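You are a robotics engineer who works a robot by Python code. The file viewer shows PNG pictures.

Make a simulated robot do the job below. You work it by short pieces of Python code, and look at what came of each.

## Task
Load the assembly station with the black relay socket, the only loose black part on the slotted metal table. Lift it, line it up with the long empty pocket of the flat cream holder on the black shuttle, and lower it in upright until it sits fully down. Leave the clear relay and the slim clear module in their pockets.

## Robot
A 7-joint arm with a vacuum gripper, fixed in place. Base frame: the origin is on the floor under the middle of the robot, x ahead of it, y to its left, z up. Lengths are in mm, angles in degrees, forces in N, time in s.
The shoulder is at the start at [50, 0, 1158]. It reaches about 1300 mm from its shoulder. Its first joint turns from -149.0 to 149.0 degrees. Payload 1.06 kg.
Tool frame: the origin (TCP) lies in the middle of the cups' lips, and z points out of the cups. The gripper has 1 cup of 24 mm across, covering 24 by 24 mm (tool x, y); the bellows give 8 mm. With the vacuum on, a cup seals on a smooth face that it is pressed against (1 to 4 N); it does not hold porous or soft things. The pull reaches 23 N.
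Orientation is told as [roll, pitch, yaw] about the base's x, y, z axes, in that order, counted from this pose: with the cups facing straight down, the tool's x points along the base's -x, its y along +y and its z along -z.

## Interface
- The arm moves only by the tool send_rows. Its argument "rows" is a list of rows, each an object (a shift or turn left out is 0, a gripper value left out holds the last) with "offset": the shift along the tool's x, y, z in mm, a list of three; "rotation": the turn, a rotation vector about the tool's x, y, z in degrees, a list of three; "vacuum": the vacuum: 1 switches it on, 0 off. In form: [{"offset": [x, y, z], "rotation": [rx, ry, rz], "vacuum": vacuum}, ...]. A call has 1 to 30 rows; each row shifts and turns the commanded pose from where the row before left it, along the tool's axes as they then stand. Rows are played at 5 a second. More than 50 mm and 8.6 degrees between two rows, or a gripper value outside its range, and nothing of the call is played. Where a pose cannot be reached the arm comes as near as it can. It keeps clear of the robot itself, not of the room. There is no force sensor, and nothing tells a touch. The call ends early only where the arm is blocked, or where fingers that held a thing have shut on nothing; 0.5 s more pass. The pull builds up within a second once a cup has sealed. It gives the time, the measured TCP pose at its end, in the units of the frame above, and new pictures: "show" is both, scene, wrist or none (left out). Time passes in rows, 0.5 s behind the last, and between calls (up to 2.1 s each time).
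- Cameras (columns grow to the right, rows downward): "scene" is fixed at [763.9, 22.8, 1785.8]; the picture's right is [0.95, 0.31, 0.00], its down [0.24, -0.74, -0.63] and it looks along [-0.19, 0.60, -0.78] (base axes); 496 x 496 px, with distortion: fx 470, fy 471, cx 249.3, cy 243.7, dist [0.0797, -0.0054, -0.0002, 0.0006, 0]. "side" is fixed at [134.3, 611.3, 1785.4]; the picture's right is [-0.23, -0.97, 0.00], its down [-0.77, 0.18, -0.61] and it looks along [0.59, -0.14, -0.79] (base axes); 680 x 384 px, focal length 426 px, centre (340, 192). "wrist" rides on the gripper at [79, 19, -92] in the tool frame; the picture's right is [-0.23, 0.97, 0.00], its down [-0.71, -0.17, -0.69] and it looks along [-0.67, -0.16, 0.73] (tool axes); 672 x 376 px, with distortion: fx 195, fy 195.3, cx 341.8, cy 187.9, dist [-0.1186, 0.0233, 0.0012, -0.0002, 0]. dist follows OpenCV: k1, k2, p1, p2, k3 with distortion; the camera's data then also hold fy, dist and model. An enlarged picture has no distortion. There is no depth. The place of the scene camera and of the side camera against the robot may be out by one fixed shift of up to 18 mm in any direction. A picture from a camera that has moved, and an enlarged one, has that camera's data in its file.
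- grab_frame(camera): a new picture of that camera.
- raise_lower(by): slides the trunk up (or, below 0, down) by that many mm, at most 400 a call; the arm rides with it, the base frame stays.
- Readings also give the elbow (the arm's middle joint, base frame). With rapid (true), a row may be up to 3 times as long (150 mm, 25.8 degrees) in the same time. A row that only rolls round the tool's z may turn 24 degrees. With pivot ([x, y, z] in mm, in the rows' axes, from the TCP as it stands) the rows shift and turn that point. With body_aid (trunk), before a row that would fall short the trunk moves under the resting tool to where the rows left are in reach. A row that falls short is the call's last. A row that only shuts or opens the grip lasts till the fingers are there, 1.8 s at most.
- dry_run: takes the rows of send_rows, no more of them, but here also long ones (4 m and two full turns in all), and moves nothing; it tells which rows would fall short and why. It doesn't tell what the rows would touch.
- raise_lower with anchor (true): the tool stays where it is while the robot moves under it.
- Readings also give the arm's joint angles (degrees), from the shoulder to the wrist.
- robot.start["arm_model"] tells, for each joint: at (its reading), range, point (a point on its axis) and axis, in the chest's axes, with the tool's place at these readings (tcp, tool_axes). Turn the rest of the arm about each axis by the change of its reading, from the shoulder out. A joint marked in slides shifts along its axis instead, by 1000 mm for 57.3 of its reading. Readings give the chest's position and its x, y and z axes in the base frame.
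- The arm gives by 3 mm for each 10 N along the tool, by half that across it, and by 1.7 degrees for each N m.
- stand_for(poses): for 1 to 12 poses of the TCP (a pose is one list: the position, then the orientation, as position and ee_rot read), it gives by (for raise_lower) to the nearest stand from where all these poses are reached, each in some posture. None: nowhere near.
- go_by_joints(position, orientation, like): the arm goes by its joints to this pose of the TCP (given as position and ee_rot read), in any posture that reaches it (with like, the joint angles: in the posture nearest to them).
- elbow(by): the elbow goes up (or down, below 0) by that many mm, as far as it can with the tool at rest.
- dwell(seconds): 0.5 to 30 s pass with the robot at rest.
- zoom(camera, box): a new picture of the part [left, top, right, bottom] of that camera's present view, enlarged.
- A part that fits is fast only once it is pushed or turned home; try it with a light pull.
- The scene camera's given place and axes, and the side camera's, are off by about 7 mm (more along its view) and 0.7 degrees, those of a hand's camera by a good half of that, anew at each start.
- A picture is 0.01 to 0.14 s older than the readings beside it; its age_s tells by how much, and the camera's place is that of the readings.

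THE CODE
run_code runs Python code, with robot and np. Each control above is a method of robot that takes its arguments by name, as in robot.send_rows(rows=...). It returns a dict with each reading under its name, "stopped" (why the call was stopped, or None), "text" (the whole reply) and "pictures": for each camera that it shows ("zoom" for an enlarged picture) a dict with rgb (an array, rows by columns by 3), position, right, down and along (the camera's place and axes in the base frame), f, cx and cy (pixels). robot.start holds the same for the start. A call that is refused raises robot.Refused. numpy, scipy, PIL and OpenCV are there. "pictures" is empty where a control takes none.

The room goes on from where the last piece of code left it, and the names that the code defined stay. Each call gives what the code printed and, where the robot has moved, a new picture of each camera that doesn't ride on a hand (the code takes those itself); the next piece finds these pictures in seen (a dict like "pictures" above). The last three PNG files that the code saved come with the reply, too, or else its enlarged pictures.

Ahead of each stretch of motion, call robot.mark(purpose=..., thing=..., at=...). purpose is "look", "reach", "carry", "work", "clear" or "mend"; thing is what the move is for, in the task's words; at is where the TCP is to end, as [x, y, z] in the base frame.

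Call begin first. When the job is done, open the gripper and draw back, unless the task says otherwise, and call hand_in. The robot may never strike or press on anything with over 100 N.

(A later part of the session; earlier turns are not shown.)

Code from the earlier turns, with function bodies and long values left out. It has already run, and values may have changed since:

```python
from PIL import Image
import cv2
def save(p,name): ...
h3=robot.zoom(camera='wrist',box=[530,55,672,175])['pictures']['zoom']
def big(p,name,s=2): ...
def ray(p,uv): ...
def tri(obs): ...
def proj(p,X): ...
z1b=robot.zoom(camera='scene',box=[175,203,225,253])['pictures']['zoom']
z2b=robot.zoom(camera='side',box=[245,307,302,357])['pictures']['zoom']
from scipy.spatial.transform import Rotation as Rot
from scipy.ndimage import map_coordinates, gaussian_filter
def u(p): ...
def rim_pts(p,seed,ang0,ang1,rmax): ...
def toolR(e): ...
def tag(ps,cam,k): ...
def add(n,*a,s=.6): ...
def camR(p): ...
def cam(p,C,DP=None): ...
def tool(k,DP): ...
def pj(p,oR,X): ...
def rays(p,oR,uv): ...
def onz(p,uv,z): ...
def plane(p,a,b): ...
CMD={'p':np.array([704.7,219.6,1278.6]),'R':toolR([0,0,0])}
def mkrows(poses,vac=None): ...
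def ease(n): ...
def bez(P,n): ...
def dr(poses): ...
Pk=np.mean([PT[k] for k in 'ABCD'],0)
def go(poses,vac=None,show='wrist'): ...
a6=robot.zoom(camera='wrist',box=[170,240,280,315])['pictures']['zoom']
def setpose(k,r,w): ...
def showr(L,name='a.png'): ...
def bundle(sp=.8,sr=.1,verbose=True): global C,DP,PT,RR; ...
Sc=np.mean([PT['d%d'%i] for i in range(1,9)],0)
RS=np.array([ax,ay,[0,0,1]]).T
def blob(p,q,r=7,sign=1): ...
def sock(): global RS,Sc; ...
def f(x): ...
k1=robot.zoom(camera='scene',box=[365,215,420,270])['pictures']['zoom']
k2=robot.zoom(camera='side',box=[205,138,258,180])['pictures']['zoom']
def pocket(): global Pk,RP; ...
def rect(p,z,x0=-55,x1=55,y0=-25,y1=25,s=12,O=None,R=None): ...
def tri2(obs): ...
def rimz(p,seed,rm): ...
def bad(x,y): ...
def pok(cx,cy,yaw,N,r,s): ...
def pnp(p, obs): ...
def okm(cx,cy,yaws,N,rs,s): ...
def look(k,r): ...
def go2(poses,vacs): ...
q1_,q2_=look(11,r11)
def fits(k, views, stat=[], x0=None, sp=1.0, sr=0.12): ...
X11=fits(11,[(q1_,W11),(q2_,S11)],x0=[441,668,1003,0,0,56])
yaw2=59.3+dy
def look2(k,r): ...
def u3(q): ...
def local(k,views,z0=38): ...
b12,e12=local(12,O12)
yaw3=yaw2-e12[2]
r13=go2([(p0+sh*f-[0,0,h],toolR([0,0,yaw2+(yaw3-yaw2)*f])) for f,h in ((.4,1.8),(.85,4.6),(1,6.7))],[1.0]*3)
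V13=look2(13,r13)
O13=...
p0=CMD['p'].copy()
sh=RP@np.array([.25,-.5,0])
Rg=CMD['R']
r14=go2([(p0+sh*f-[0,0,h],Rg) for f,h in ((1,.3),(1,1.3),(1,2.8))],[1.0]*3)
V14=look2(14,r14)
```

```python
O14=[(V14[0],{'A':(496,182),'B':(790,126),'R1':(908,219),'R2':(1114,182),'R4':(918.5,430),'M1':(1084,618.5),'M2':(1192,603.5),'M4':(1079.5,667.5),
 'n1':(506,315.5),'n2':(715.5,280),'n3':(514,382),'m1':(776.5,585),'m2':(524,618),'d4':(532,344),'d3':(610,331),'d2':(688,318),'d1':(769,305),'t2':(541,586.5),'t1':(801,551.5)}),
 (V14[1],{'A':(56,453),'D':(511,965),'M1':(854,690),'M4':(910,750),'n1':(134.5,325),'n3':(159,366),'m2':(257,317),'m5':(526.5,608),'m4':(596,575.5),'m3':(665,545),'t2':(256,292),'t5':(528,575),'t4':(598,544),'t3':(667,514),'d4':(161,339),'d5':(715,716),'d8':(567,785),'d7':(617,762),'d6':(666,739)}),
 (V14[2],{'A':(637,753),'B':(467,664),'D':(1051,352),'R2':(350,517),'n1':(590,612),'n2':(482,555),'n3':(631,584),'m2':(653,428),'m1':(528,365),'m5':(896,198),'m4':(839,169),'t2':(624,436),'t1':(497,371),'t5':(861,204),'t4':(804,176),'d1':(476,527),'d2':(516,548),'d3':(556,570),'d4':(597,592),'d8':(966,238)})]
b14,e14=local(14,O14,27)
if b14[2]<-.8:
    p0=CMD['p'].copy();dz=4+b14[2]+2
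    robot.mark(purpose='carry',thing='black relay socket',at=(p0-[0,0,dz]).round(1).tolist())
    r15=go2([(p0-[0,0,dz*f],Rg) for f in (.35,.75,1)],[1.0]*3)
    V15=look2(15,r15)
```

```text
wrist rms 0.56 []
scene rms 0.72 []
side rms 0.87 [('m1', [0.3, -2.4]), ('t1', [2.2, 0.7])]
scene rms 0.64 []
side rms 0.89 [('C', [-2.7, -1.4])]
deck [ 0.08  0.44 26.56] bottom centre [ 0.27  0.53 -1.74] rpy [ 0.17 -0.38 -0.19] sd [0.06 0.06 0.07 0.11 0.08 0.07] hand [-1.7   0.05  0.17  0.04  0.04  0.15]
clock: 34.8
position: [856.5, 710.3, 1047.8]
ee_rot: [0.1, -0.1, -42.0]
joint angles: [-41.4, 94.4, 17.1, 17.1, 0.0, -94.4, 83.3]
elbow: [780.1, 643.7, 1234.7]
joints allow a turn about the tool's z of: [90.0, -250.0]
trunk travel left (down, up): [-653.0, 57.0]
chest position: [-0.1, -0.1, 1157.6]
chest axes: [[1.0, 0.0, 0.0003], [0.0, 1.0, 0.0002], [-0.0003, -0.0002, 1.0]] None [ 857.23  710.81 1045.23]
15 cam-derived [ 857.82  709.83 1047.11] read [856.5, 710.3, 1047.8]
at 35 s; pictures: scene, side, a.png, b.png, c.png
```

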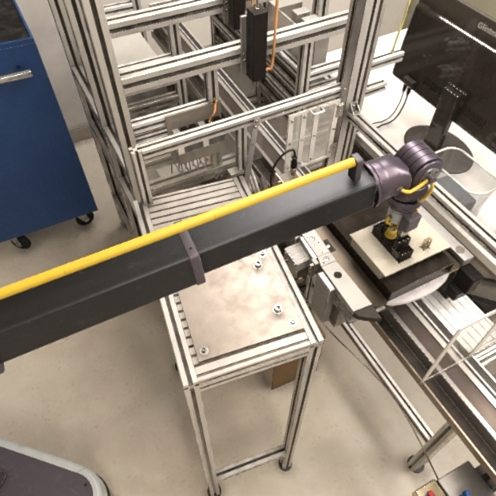

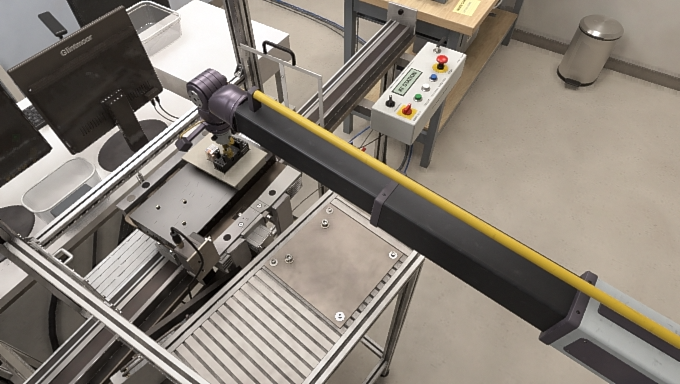

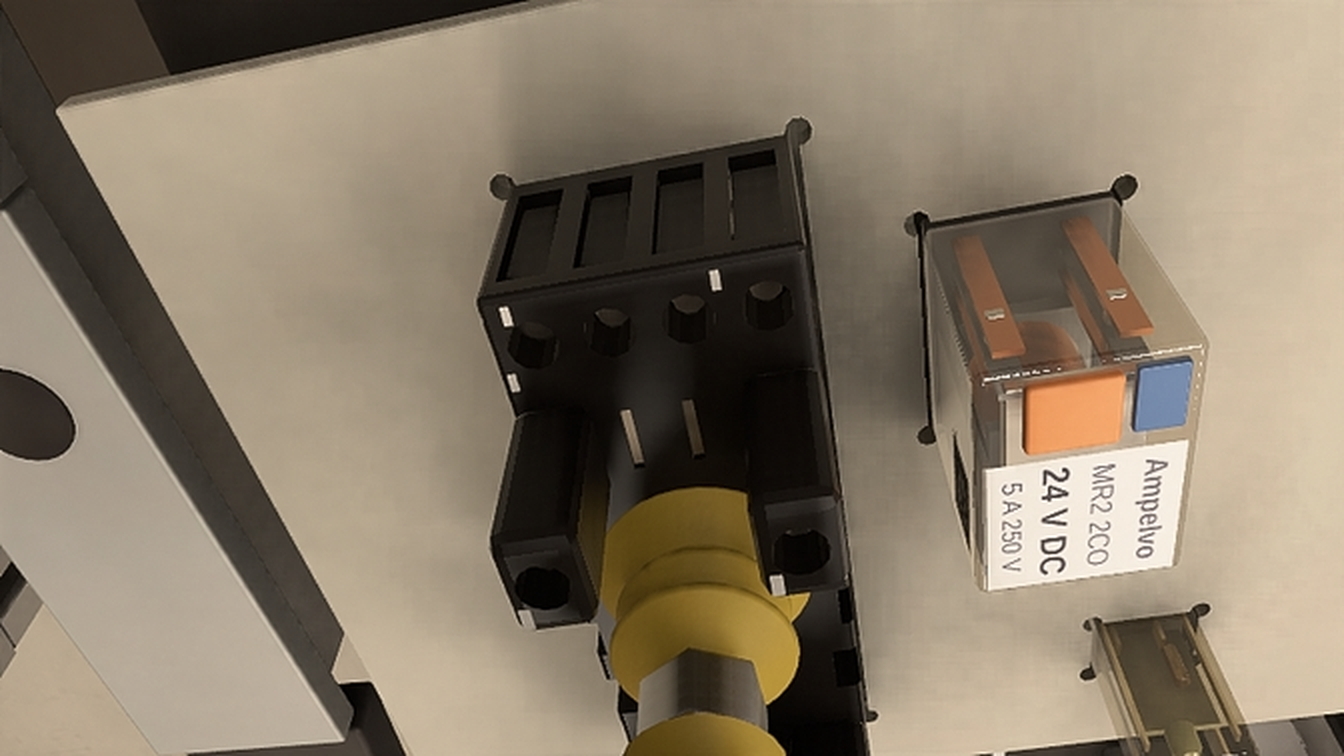

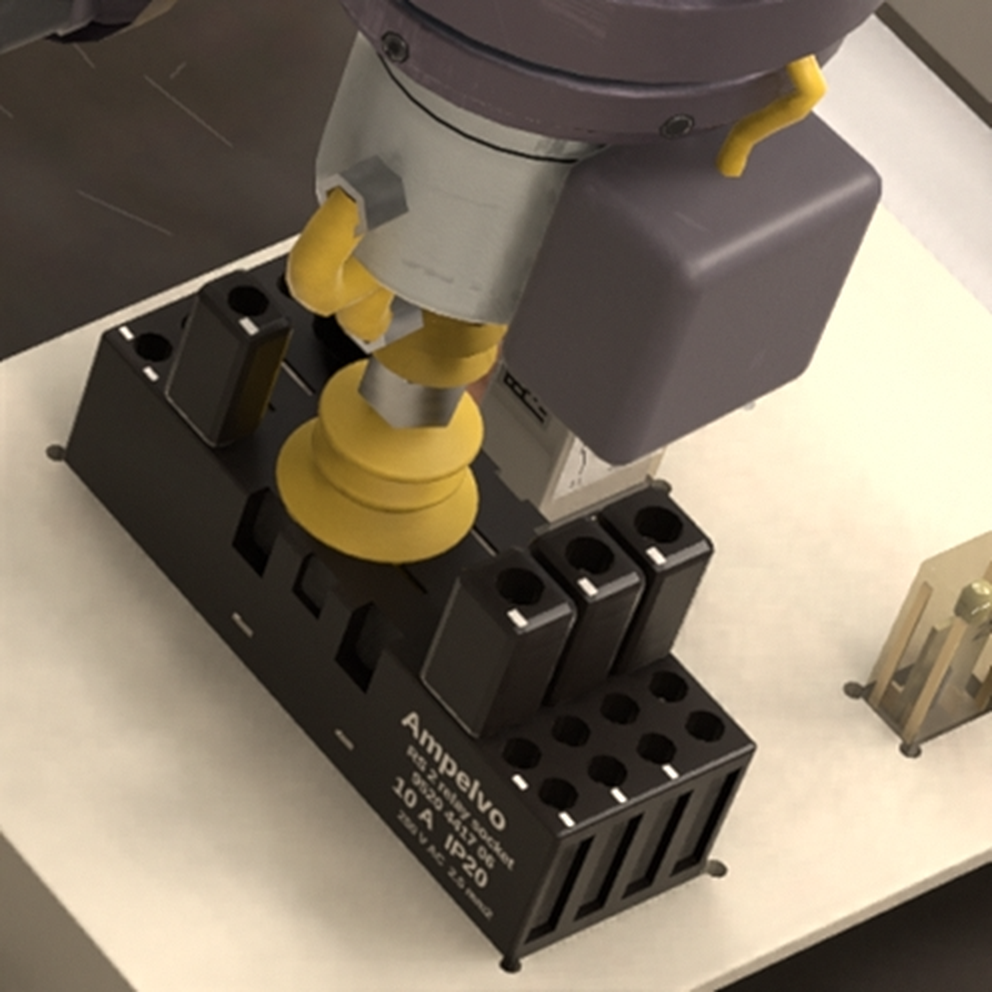

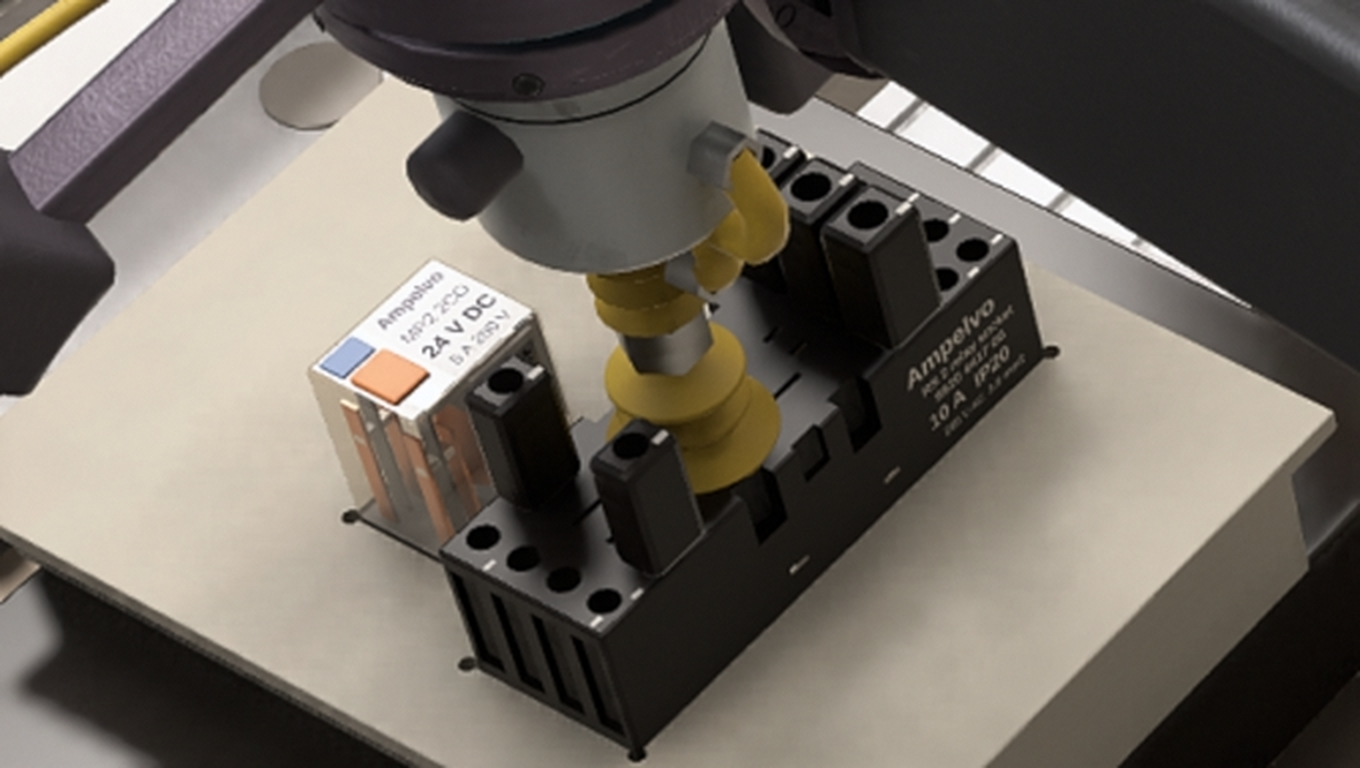

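```python
O15=[(V15[0],{'A':(502,187),'B':(799,131),'C':(872,716),'R1':(917,225),'R2':(1125,187.5),'R4':(926,436),'M1':(1092,625),'M2':(1201,610),'M4':(1087,674),
 'n1':(506,316.5),'n2':(715.5,280.5),'n3':(514,383),'m1':(777.5,585.5),'m2':(525,619),'d4':(532,345),'d3':(610,332),'d2':(688,318.5),'d1':(769,305),'t2':(542,587.5),'t1':(802,552)}),
 (V15[1],{'A':(56,453),'C':(716,869),'D':(511,965),'M1':(854,690),'M4':(910,750),'n1':(126,333),'n3':(151,373),'m2':(249,326),'m5':(516.5,618),'m4':(587,586),'m3':(656,555),'t2':(247,301),'t5':(519,585),'t4':(589,554),'t3':(658,524),'d4':(153,347),'d5':(705,726),'d8':(558,795),'d7':(607,772),'d6':(656,749)}),
 (V15[2],{'A':(637,753),'B':(467,664),'D':(1051,352),'R2':(350,517),'n1':(597,622),'n2':(489,565),'n3':(637,594),'m2':(660,438),'m1':(535,374),'m5':(904,208),'m4':(846,180),'t2':(631,446),'t1':(505,381),'t5':(868,215),'t4':(811,187),'d1':(483,537),'d2':(523,558),'d3':(563,579),'d4':(604,601),'d8':(972,249)})]
b15,e15=local(15,O15,24)
for p,w in ((k1,2.83),(k2,3.03)):
    v=(cam(p,C,DP)[0]-Pk)@RP;print('pocket depth',w*v[2]/abs(v[1]-16))
```

```text
wrist rms 0.75 [('C', [-2.4, 0.3])]
scene rms 0.74 [('d8', [-1.0, -2.0])]
side rms 0.77 []
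scene rms 0.67 []
side rms 0.83 [('C', [-2.5, -1.2])]
deck [-0.05 -0.48 25.08] bottom centre [ 0.03 -0.43 -3.22] rpy [ 0.11 -0.17 -0.2 ] sd [0.06 0.06 0.07 0.12 0.08 0.07] hand [-1.87  0.68  0.87  0.11 -0.03  0.24]
pocket depth 3.865779987806994
pocket depth 3.887591374855223
at 35 s; pictures: none, as the robot has not moved
```

```python
def vrect(p,O,ex,ez,x0,x1,z0,z1,s=20,D=None):
    xs=np.arange(x0,x1,1/s);zs=np.arange(z1,z0,-1/s);X,Z=np.meshgrid(xs,zs)
    uv=pj(p,cam(p,C,D or DP),O+np.outer(X.ravel(),ex)+np.outer(Z.ravel(),ez)).astype(np.float32)
    return cv2.remap(p['rgb'],uv[:,0].reshape(X.shape),uv[:,1].reshape(X.shape),cv2.INTER_CUBIC),xs,zs
def edges(im,zs,rngs,lin=True):
    g=((im/255.)**(2.2 if lin else 1)).mean((1,2));d=np.abs(np.gradient(gaussian_filter(g,2)));return [round(float(zs[np.argmax(d*((zs>a)&(zs<b)))]),2) for a,b in rngs]
ims=[]
for p in (k1,k2,h3,a6):
    im,xs,zs=vrect(p,Pk+RP[:,1]*16.1,RP[:,0],RP[:,2],-30,30,-7,2);ims.append(im);print(p['cam'],'wall',edges(im,zs,[(-1,1),(-6,-2)]),edges(im,zs,[(-1,1),(-6,-2)],False))
Q11=Rot.from_euler('xyz',X11[3:6],degrees=True).as_matrix()
for p,O,Q in ((z1b,Sc,RS),(q2_,X11[:3],Q11)):
    im,xs,zs=vrect(p,O-Q[:,1]*15.25,Q[:,0],Q[:,2],-15,45,-32,3);ims.append((255*(im/255.)**.6).astype(np.uint8));print('socket side',edges(im[:,600:],zs,[(-2,2),(-31,-26)]),edges(im[:,600:],zs,[(-2,2),(-31,-26)],False))
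im,xs,zs=vrect(z2b,Sc+RS[:,1]*15.25,RS[:,0],RS[:,2],-45,-15,-32,3);print('socket other side',edges(im,zs,[(-2,2),(-31,-26)]))
Image.fromarray(np.vstack(ims[:4])).save('a.png');Image.fromarray(np.vstack(ims[4:])).save('b.png')
```

```text
scene wall [0.3, -3.8] [0.2, -3.7]
side wall [0.1, -4.05] [-0.05, -3.95]
wrist wall [0.05, -4.2] [-0.1, -4.0]
wrist wall [0.35, -3.75] [0.25, -3.65]
socket side [1.7, -29.0] [-0.4, -28.85]
socket side [0.6, -28.9] [0.35, -28.7]
socket other side [-0.35, -30.05]
at 35 s; pictures: a.png, b.png
```

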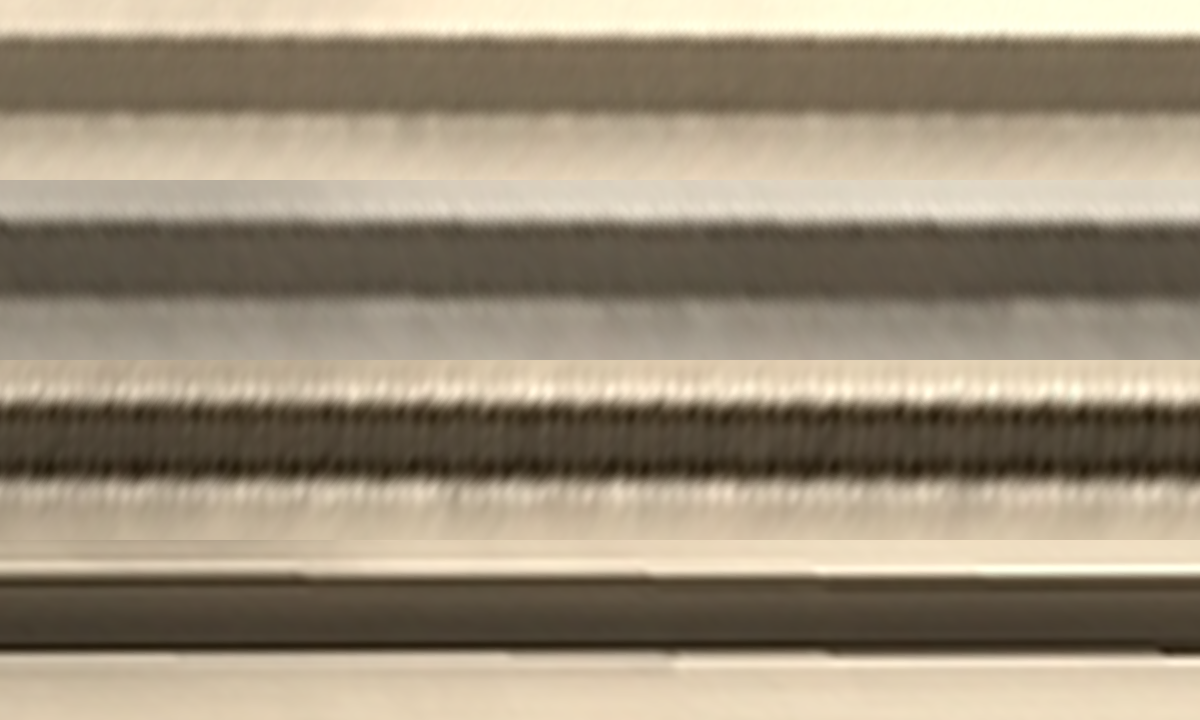

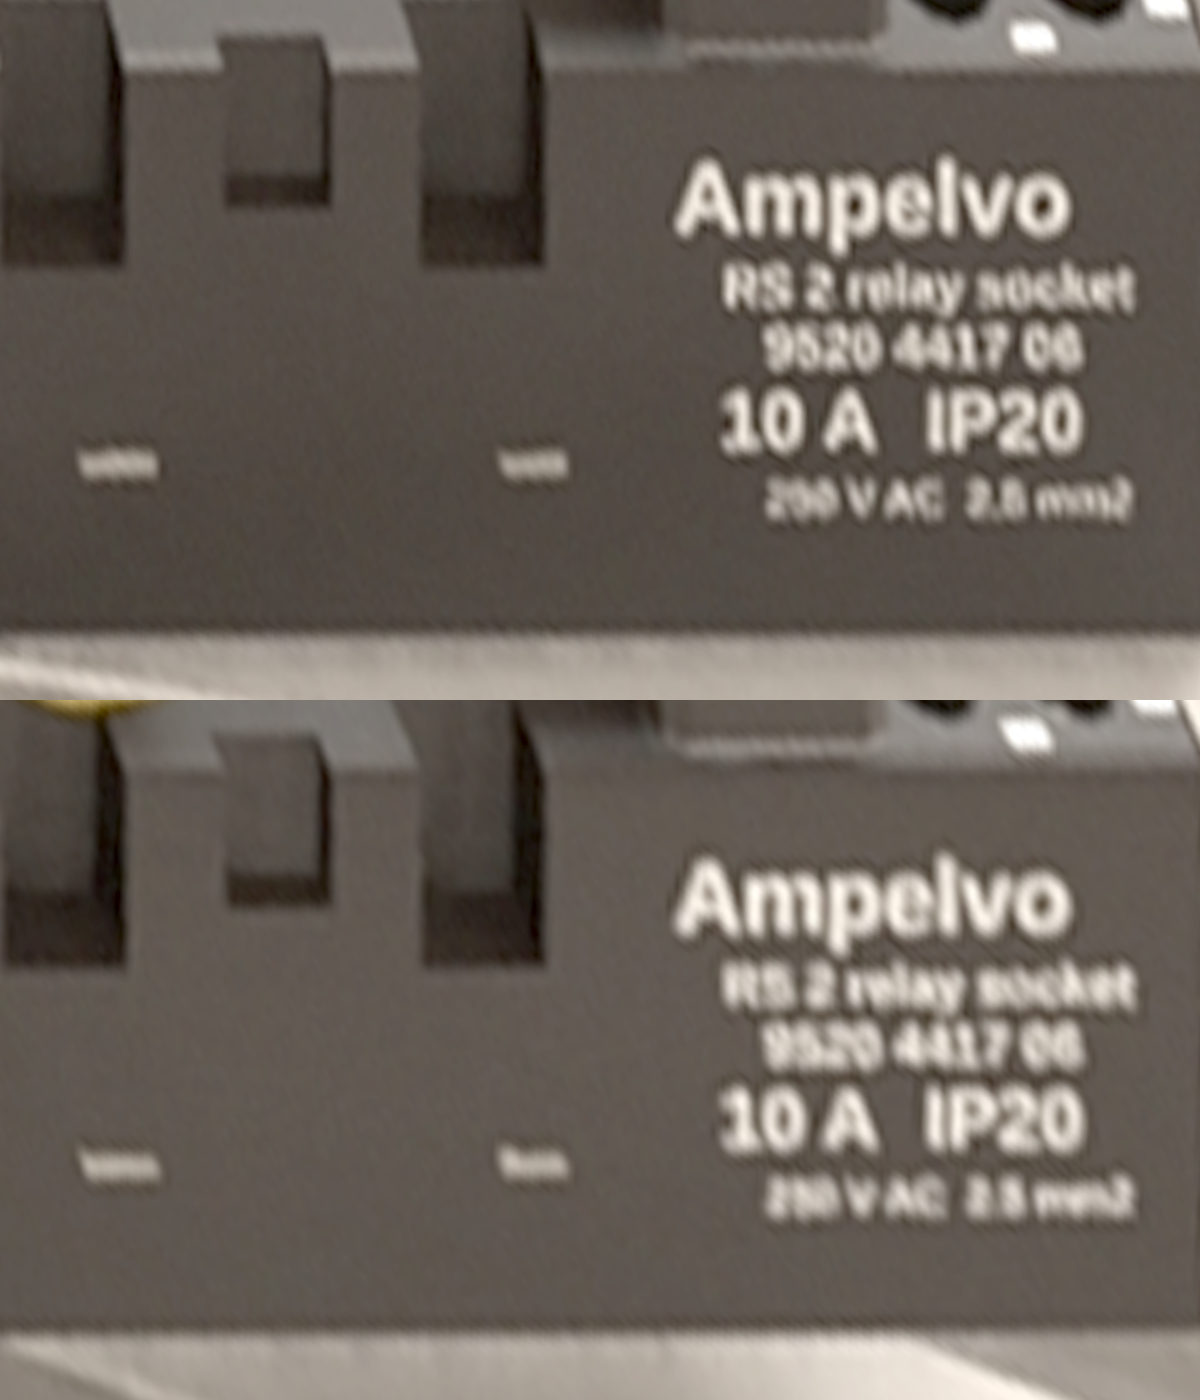

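```python
p0=CMD['p'].copy()
poses=[(p0+[0,0,h],Rg) for h in (.5,1.5,2.5,3.5,7,15,29,49,73,96,113,120)]
robot.mark(purpose='clear',thing='black relay socket',at=poses[-1][0].round(1).tolist())
r16=go2(poses,[0.0]*len(poses))
y1=robot.zoom(camera='wrist',box=[285,20,410,130])['pictures']['zoom']
y2=robot.zoom(camera='scene',box=[368,205,428,265])['pictures']['zoom']
y3=robot.zoom(camera='side',box=[200,128,255,175])['pictures']['zoom']
setpose(16,r16,y1);tag([y1],'wrist',16);tag([y2],'scene',16);tag([y3],'side',16)
big(y1,'a.png');big(y2,'b.png');big(y3,'c.png')
```

```text
clock: 38.1
position: [856.2, 710.0, 1164.5]
ee_rot: [0.1, -0.1, -42.0]
joint angles: [-41.4, 100.6, 17.6, 17.6, 0.0, -100.5, 83.3]
elbow: [781.2, 644.4, 1338.7]
joints allow a turn about the tool's z of: [90.0, -250.0]
trunk travel left (down, up): [-653.0, 57.0]
chest position: [0.2, 0.3, 1157.5]
chest axes: [[1.0, 0.0, 0.0], [0.0, 1.0, -0.0002], [0.0, 0.0002, 1.0]] None [ 857.23  710.81 1165.23]
16 cam-derived [ 857.22  710.23 1166.51] read [856.2, 710.0, 1164.5]
at 38 s; pictures: scene, side, a.png, b.png, c.png
```

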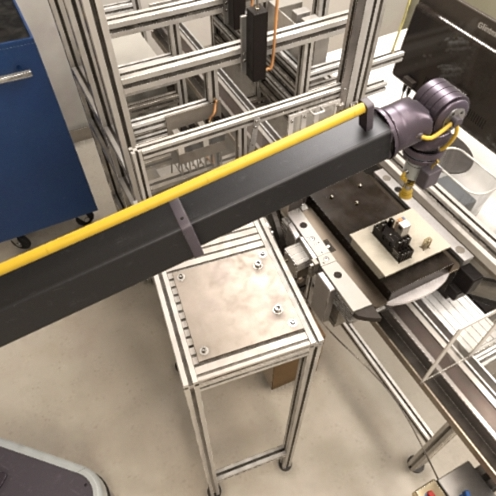

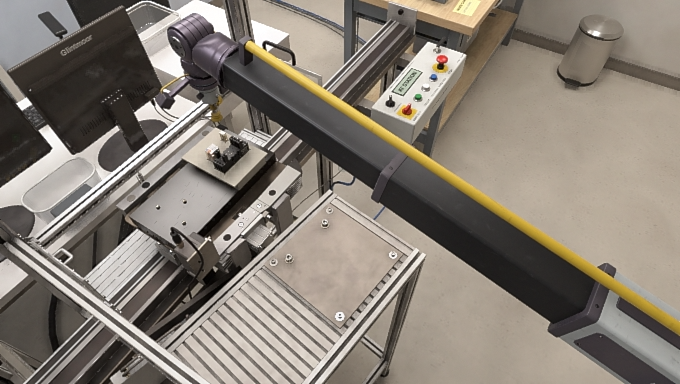

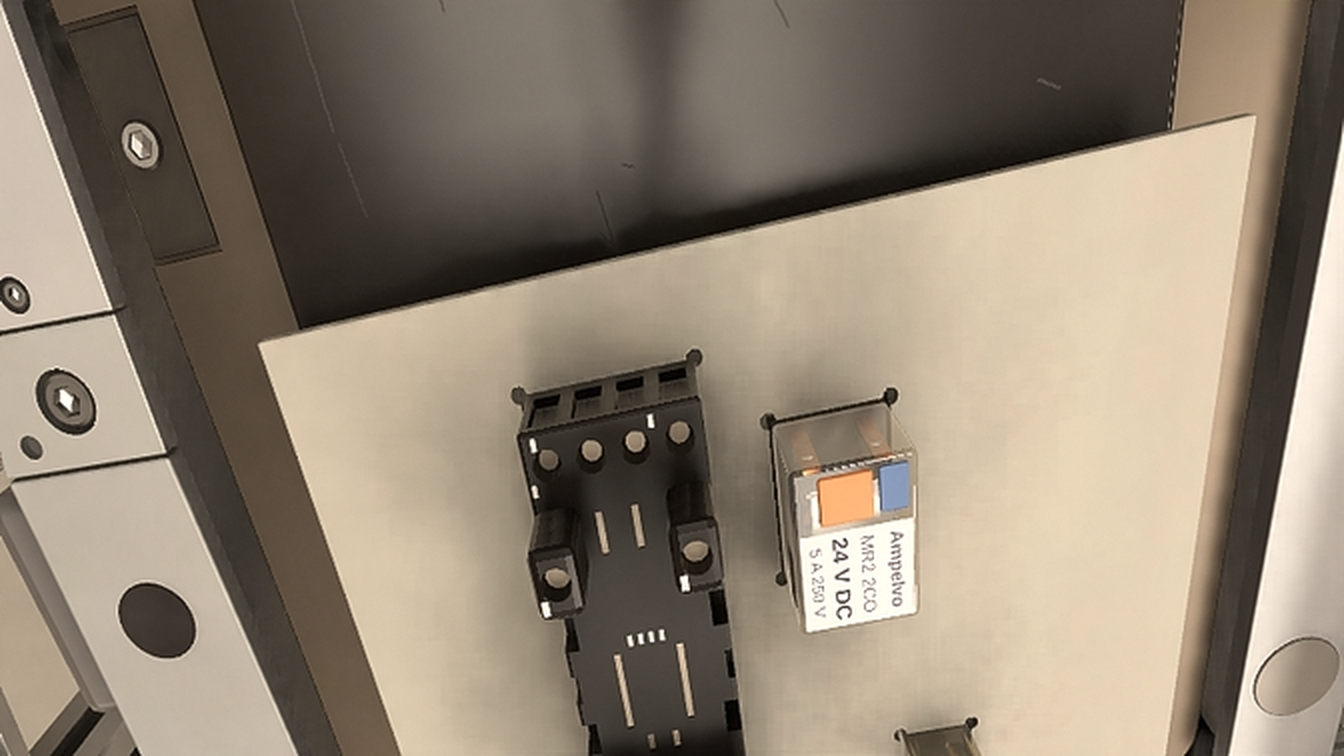

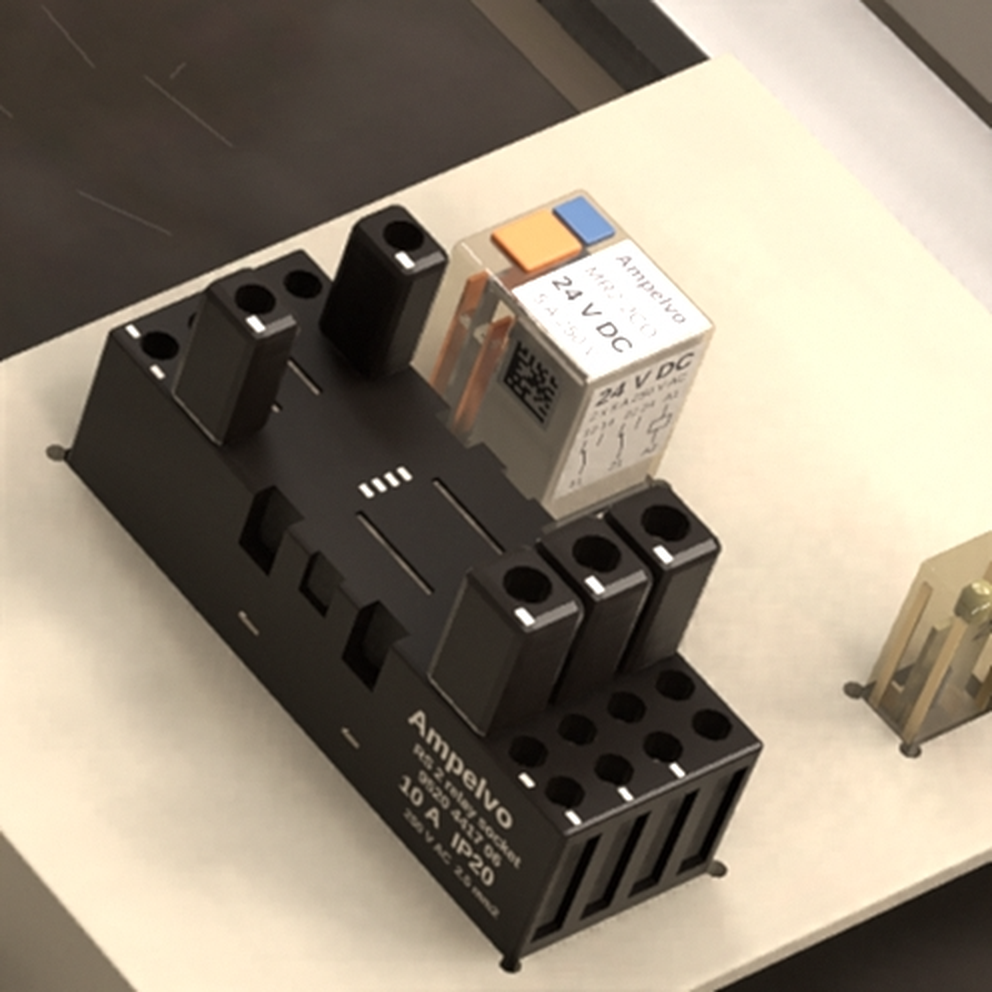

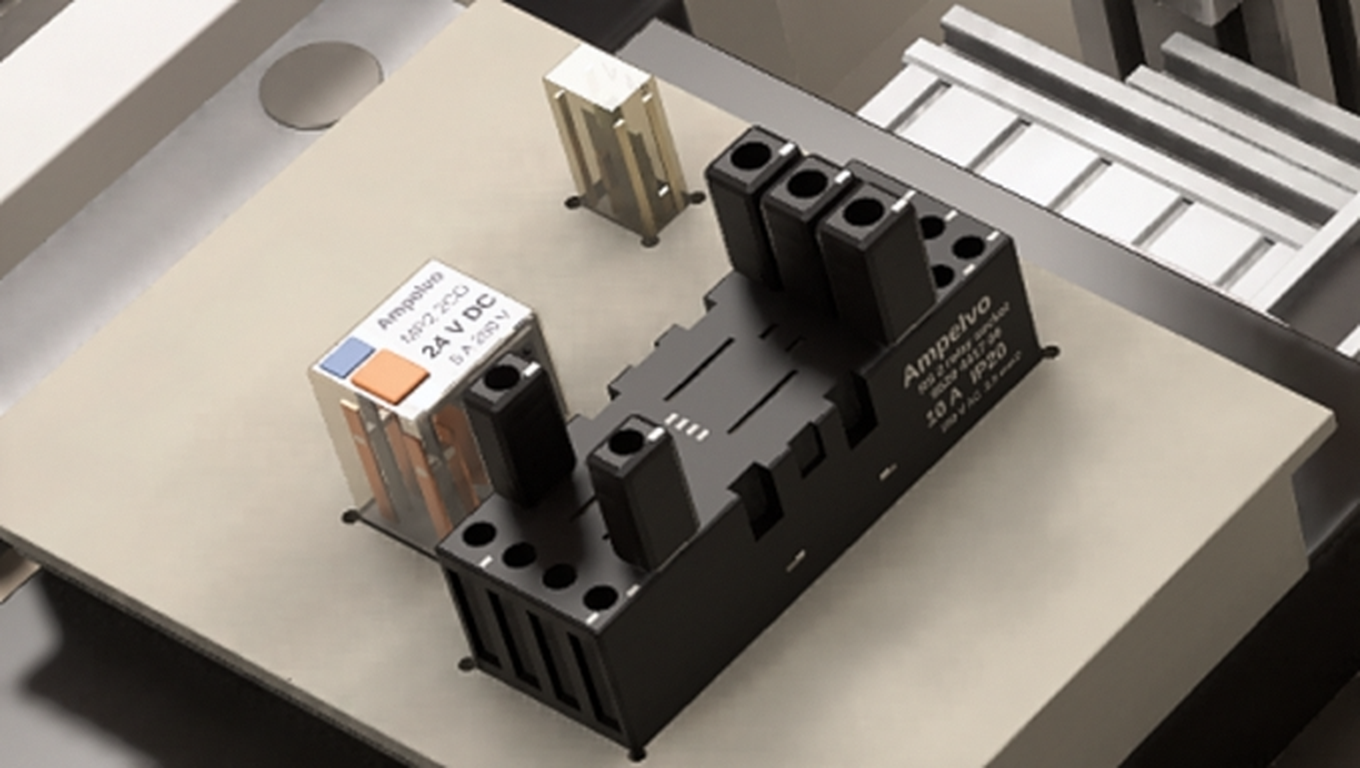

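```python
O16=[(y1,{'A':(518,396),'B':(695,357),'R1':(768,422),'R2':(891,396),'R4':(781.5,579),'M1':(901,735),'M2':(972,723),'n1':(533.5,446),'n2':(650.5,421),'n3':(535.5,492.5),'m1':(684.5,583),'m2':(546,609.5),'w4':(630,640.5),'w1':(661.5,635)}),
 (y2,{'A':(56,453),'D':(511,965),'M1':(854,690),'M4':(910,750),'n1':(132,331),'n3':(157,372),'m2':(256,324),'m1':(404,260),'m5':(524.5,617),'m4':(594,584),'m3':(663,554),'t2':(254,299),'t1':(403,235),'t5':(526,584),'t4':(596,553),'t3':(666,523),'d4':(160,345),'d1':(302,284),'d5':(711,725),'d8':(564,793),'d7':(613,770),'d6':(663,748),'w4':(366,491),'w1':(404,474)}),
 (y3,{'A':(637,753),'B':(467,664),'D':(1051,352),'R2':(350,517),'M1':(649,241),'M2':(573,202.5),'M4':(697,198),'n1':(593,619),'n2':(485,562),'n3':(633,591),'m2':(656,434),'m1':(531,371),'m5':(900,204),'m4':(842,177),'m3':(786,150),'t2':(627,442),'t1':(501,378),'t5':(864,212),'t4':(807,184),'t3':(751,156),'d1':(479,534),'d2':(519,555),'d3':(559,576),'d4':(600,598),'d8':(968,246)})]
b16,e16=local(16,O16,25)
```

```text
wrist rms 0.41 []
scene rms 0.69 []
side rms 0.82 []
scene rms 0.6 []
side rms 0.79 [('C', [-2.3, -1.1])]
deck [ 0.09  0.44 25.03] bottom centre [ 0.11  0.43 -3.27] rpy [-0.03 -0.03 -0.14] sd [0.06 0.07 0.07 0.12 0.08 0.06] hand [-1.64  0.54 -1.39  0.05  0.04  0.16]
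at 38 s; pictures: none, as the robot has not moved
```

Request:
hand_in()

```text
Handed in.
```

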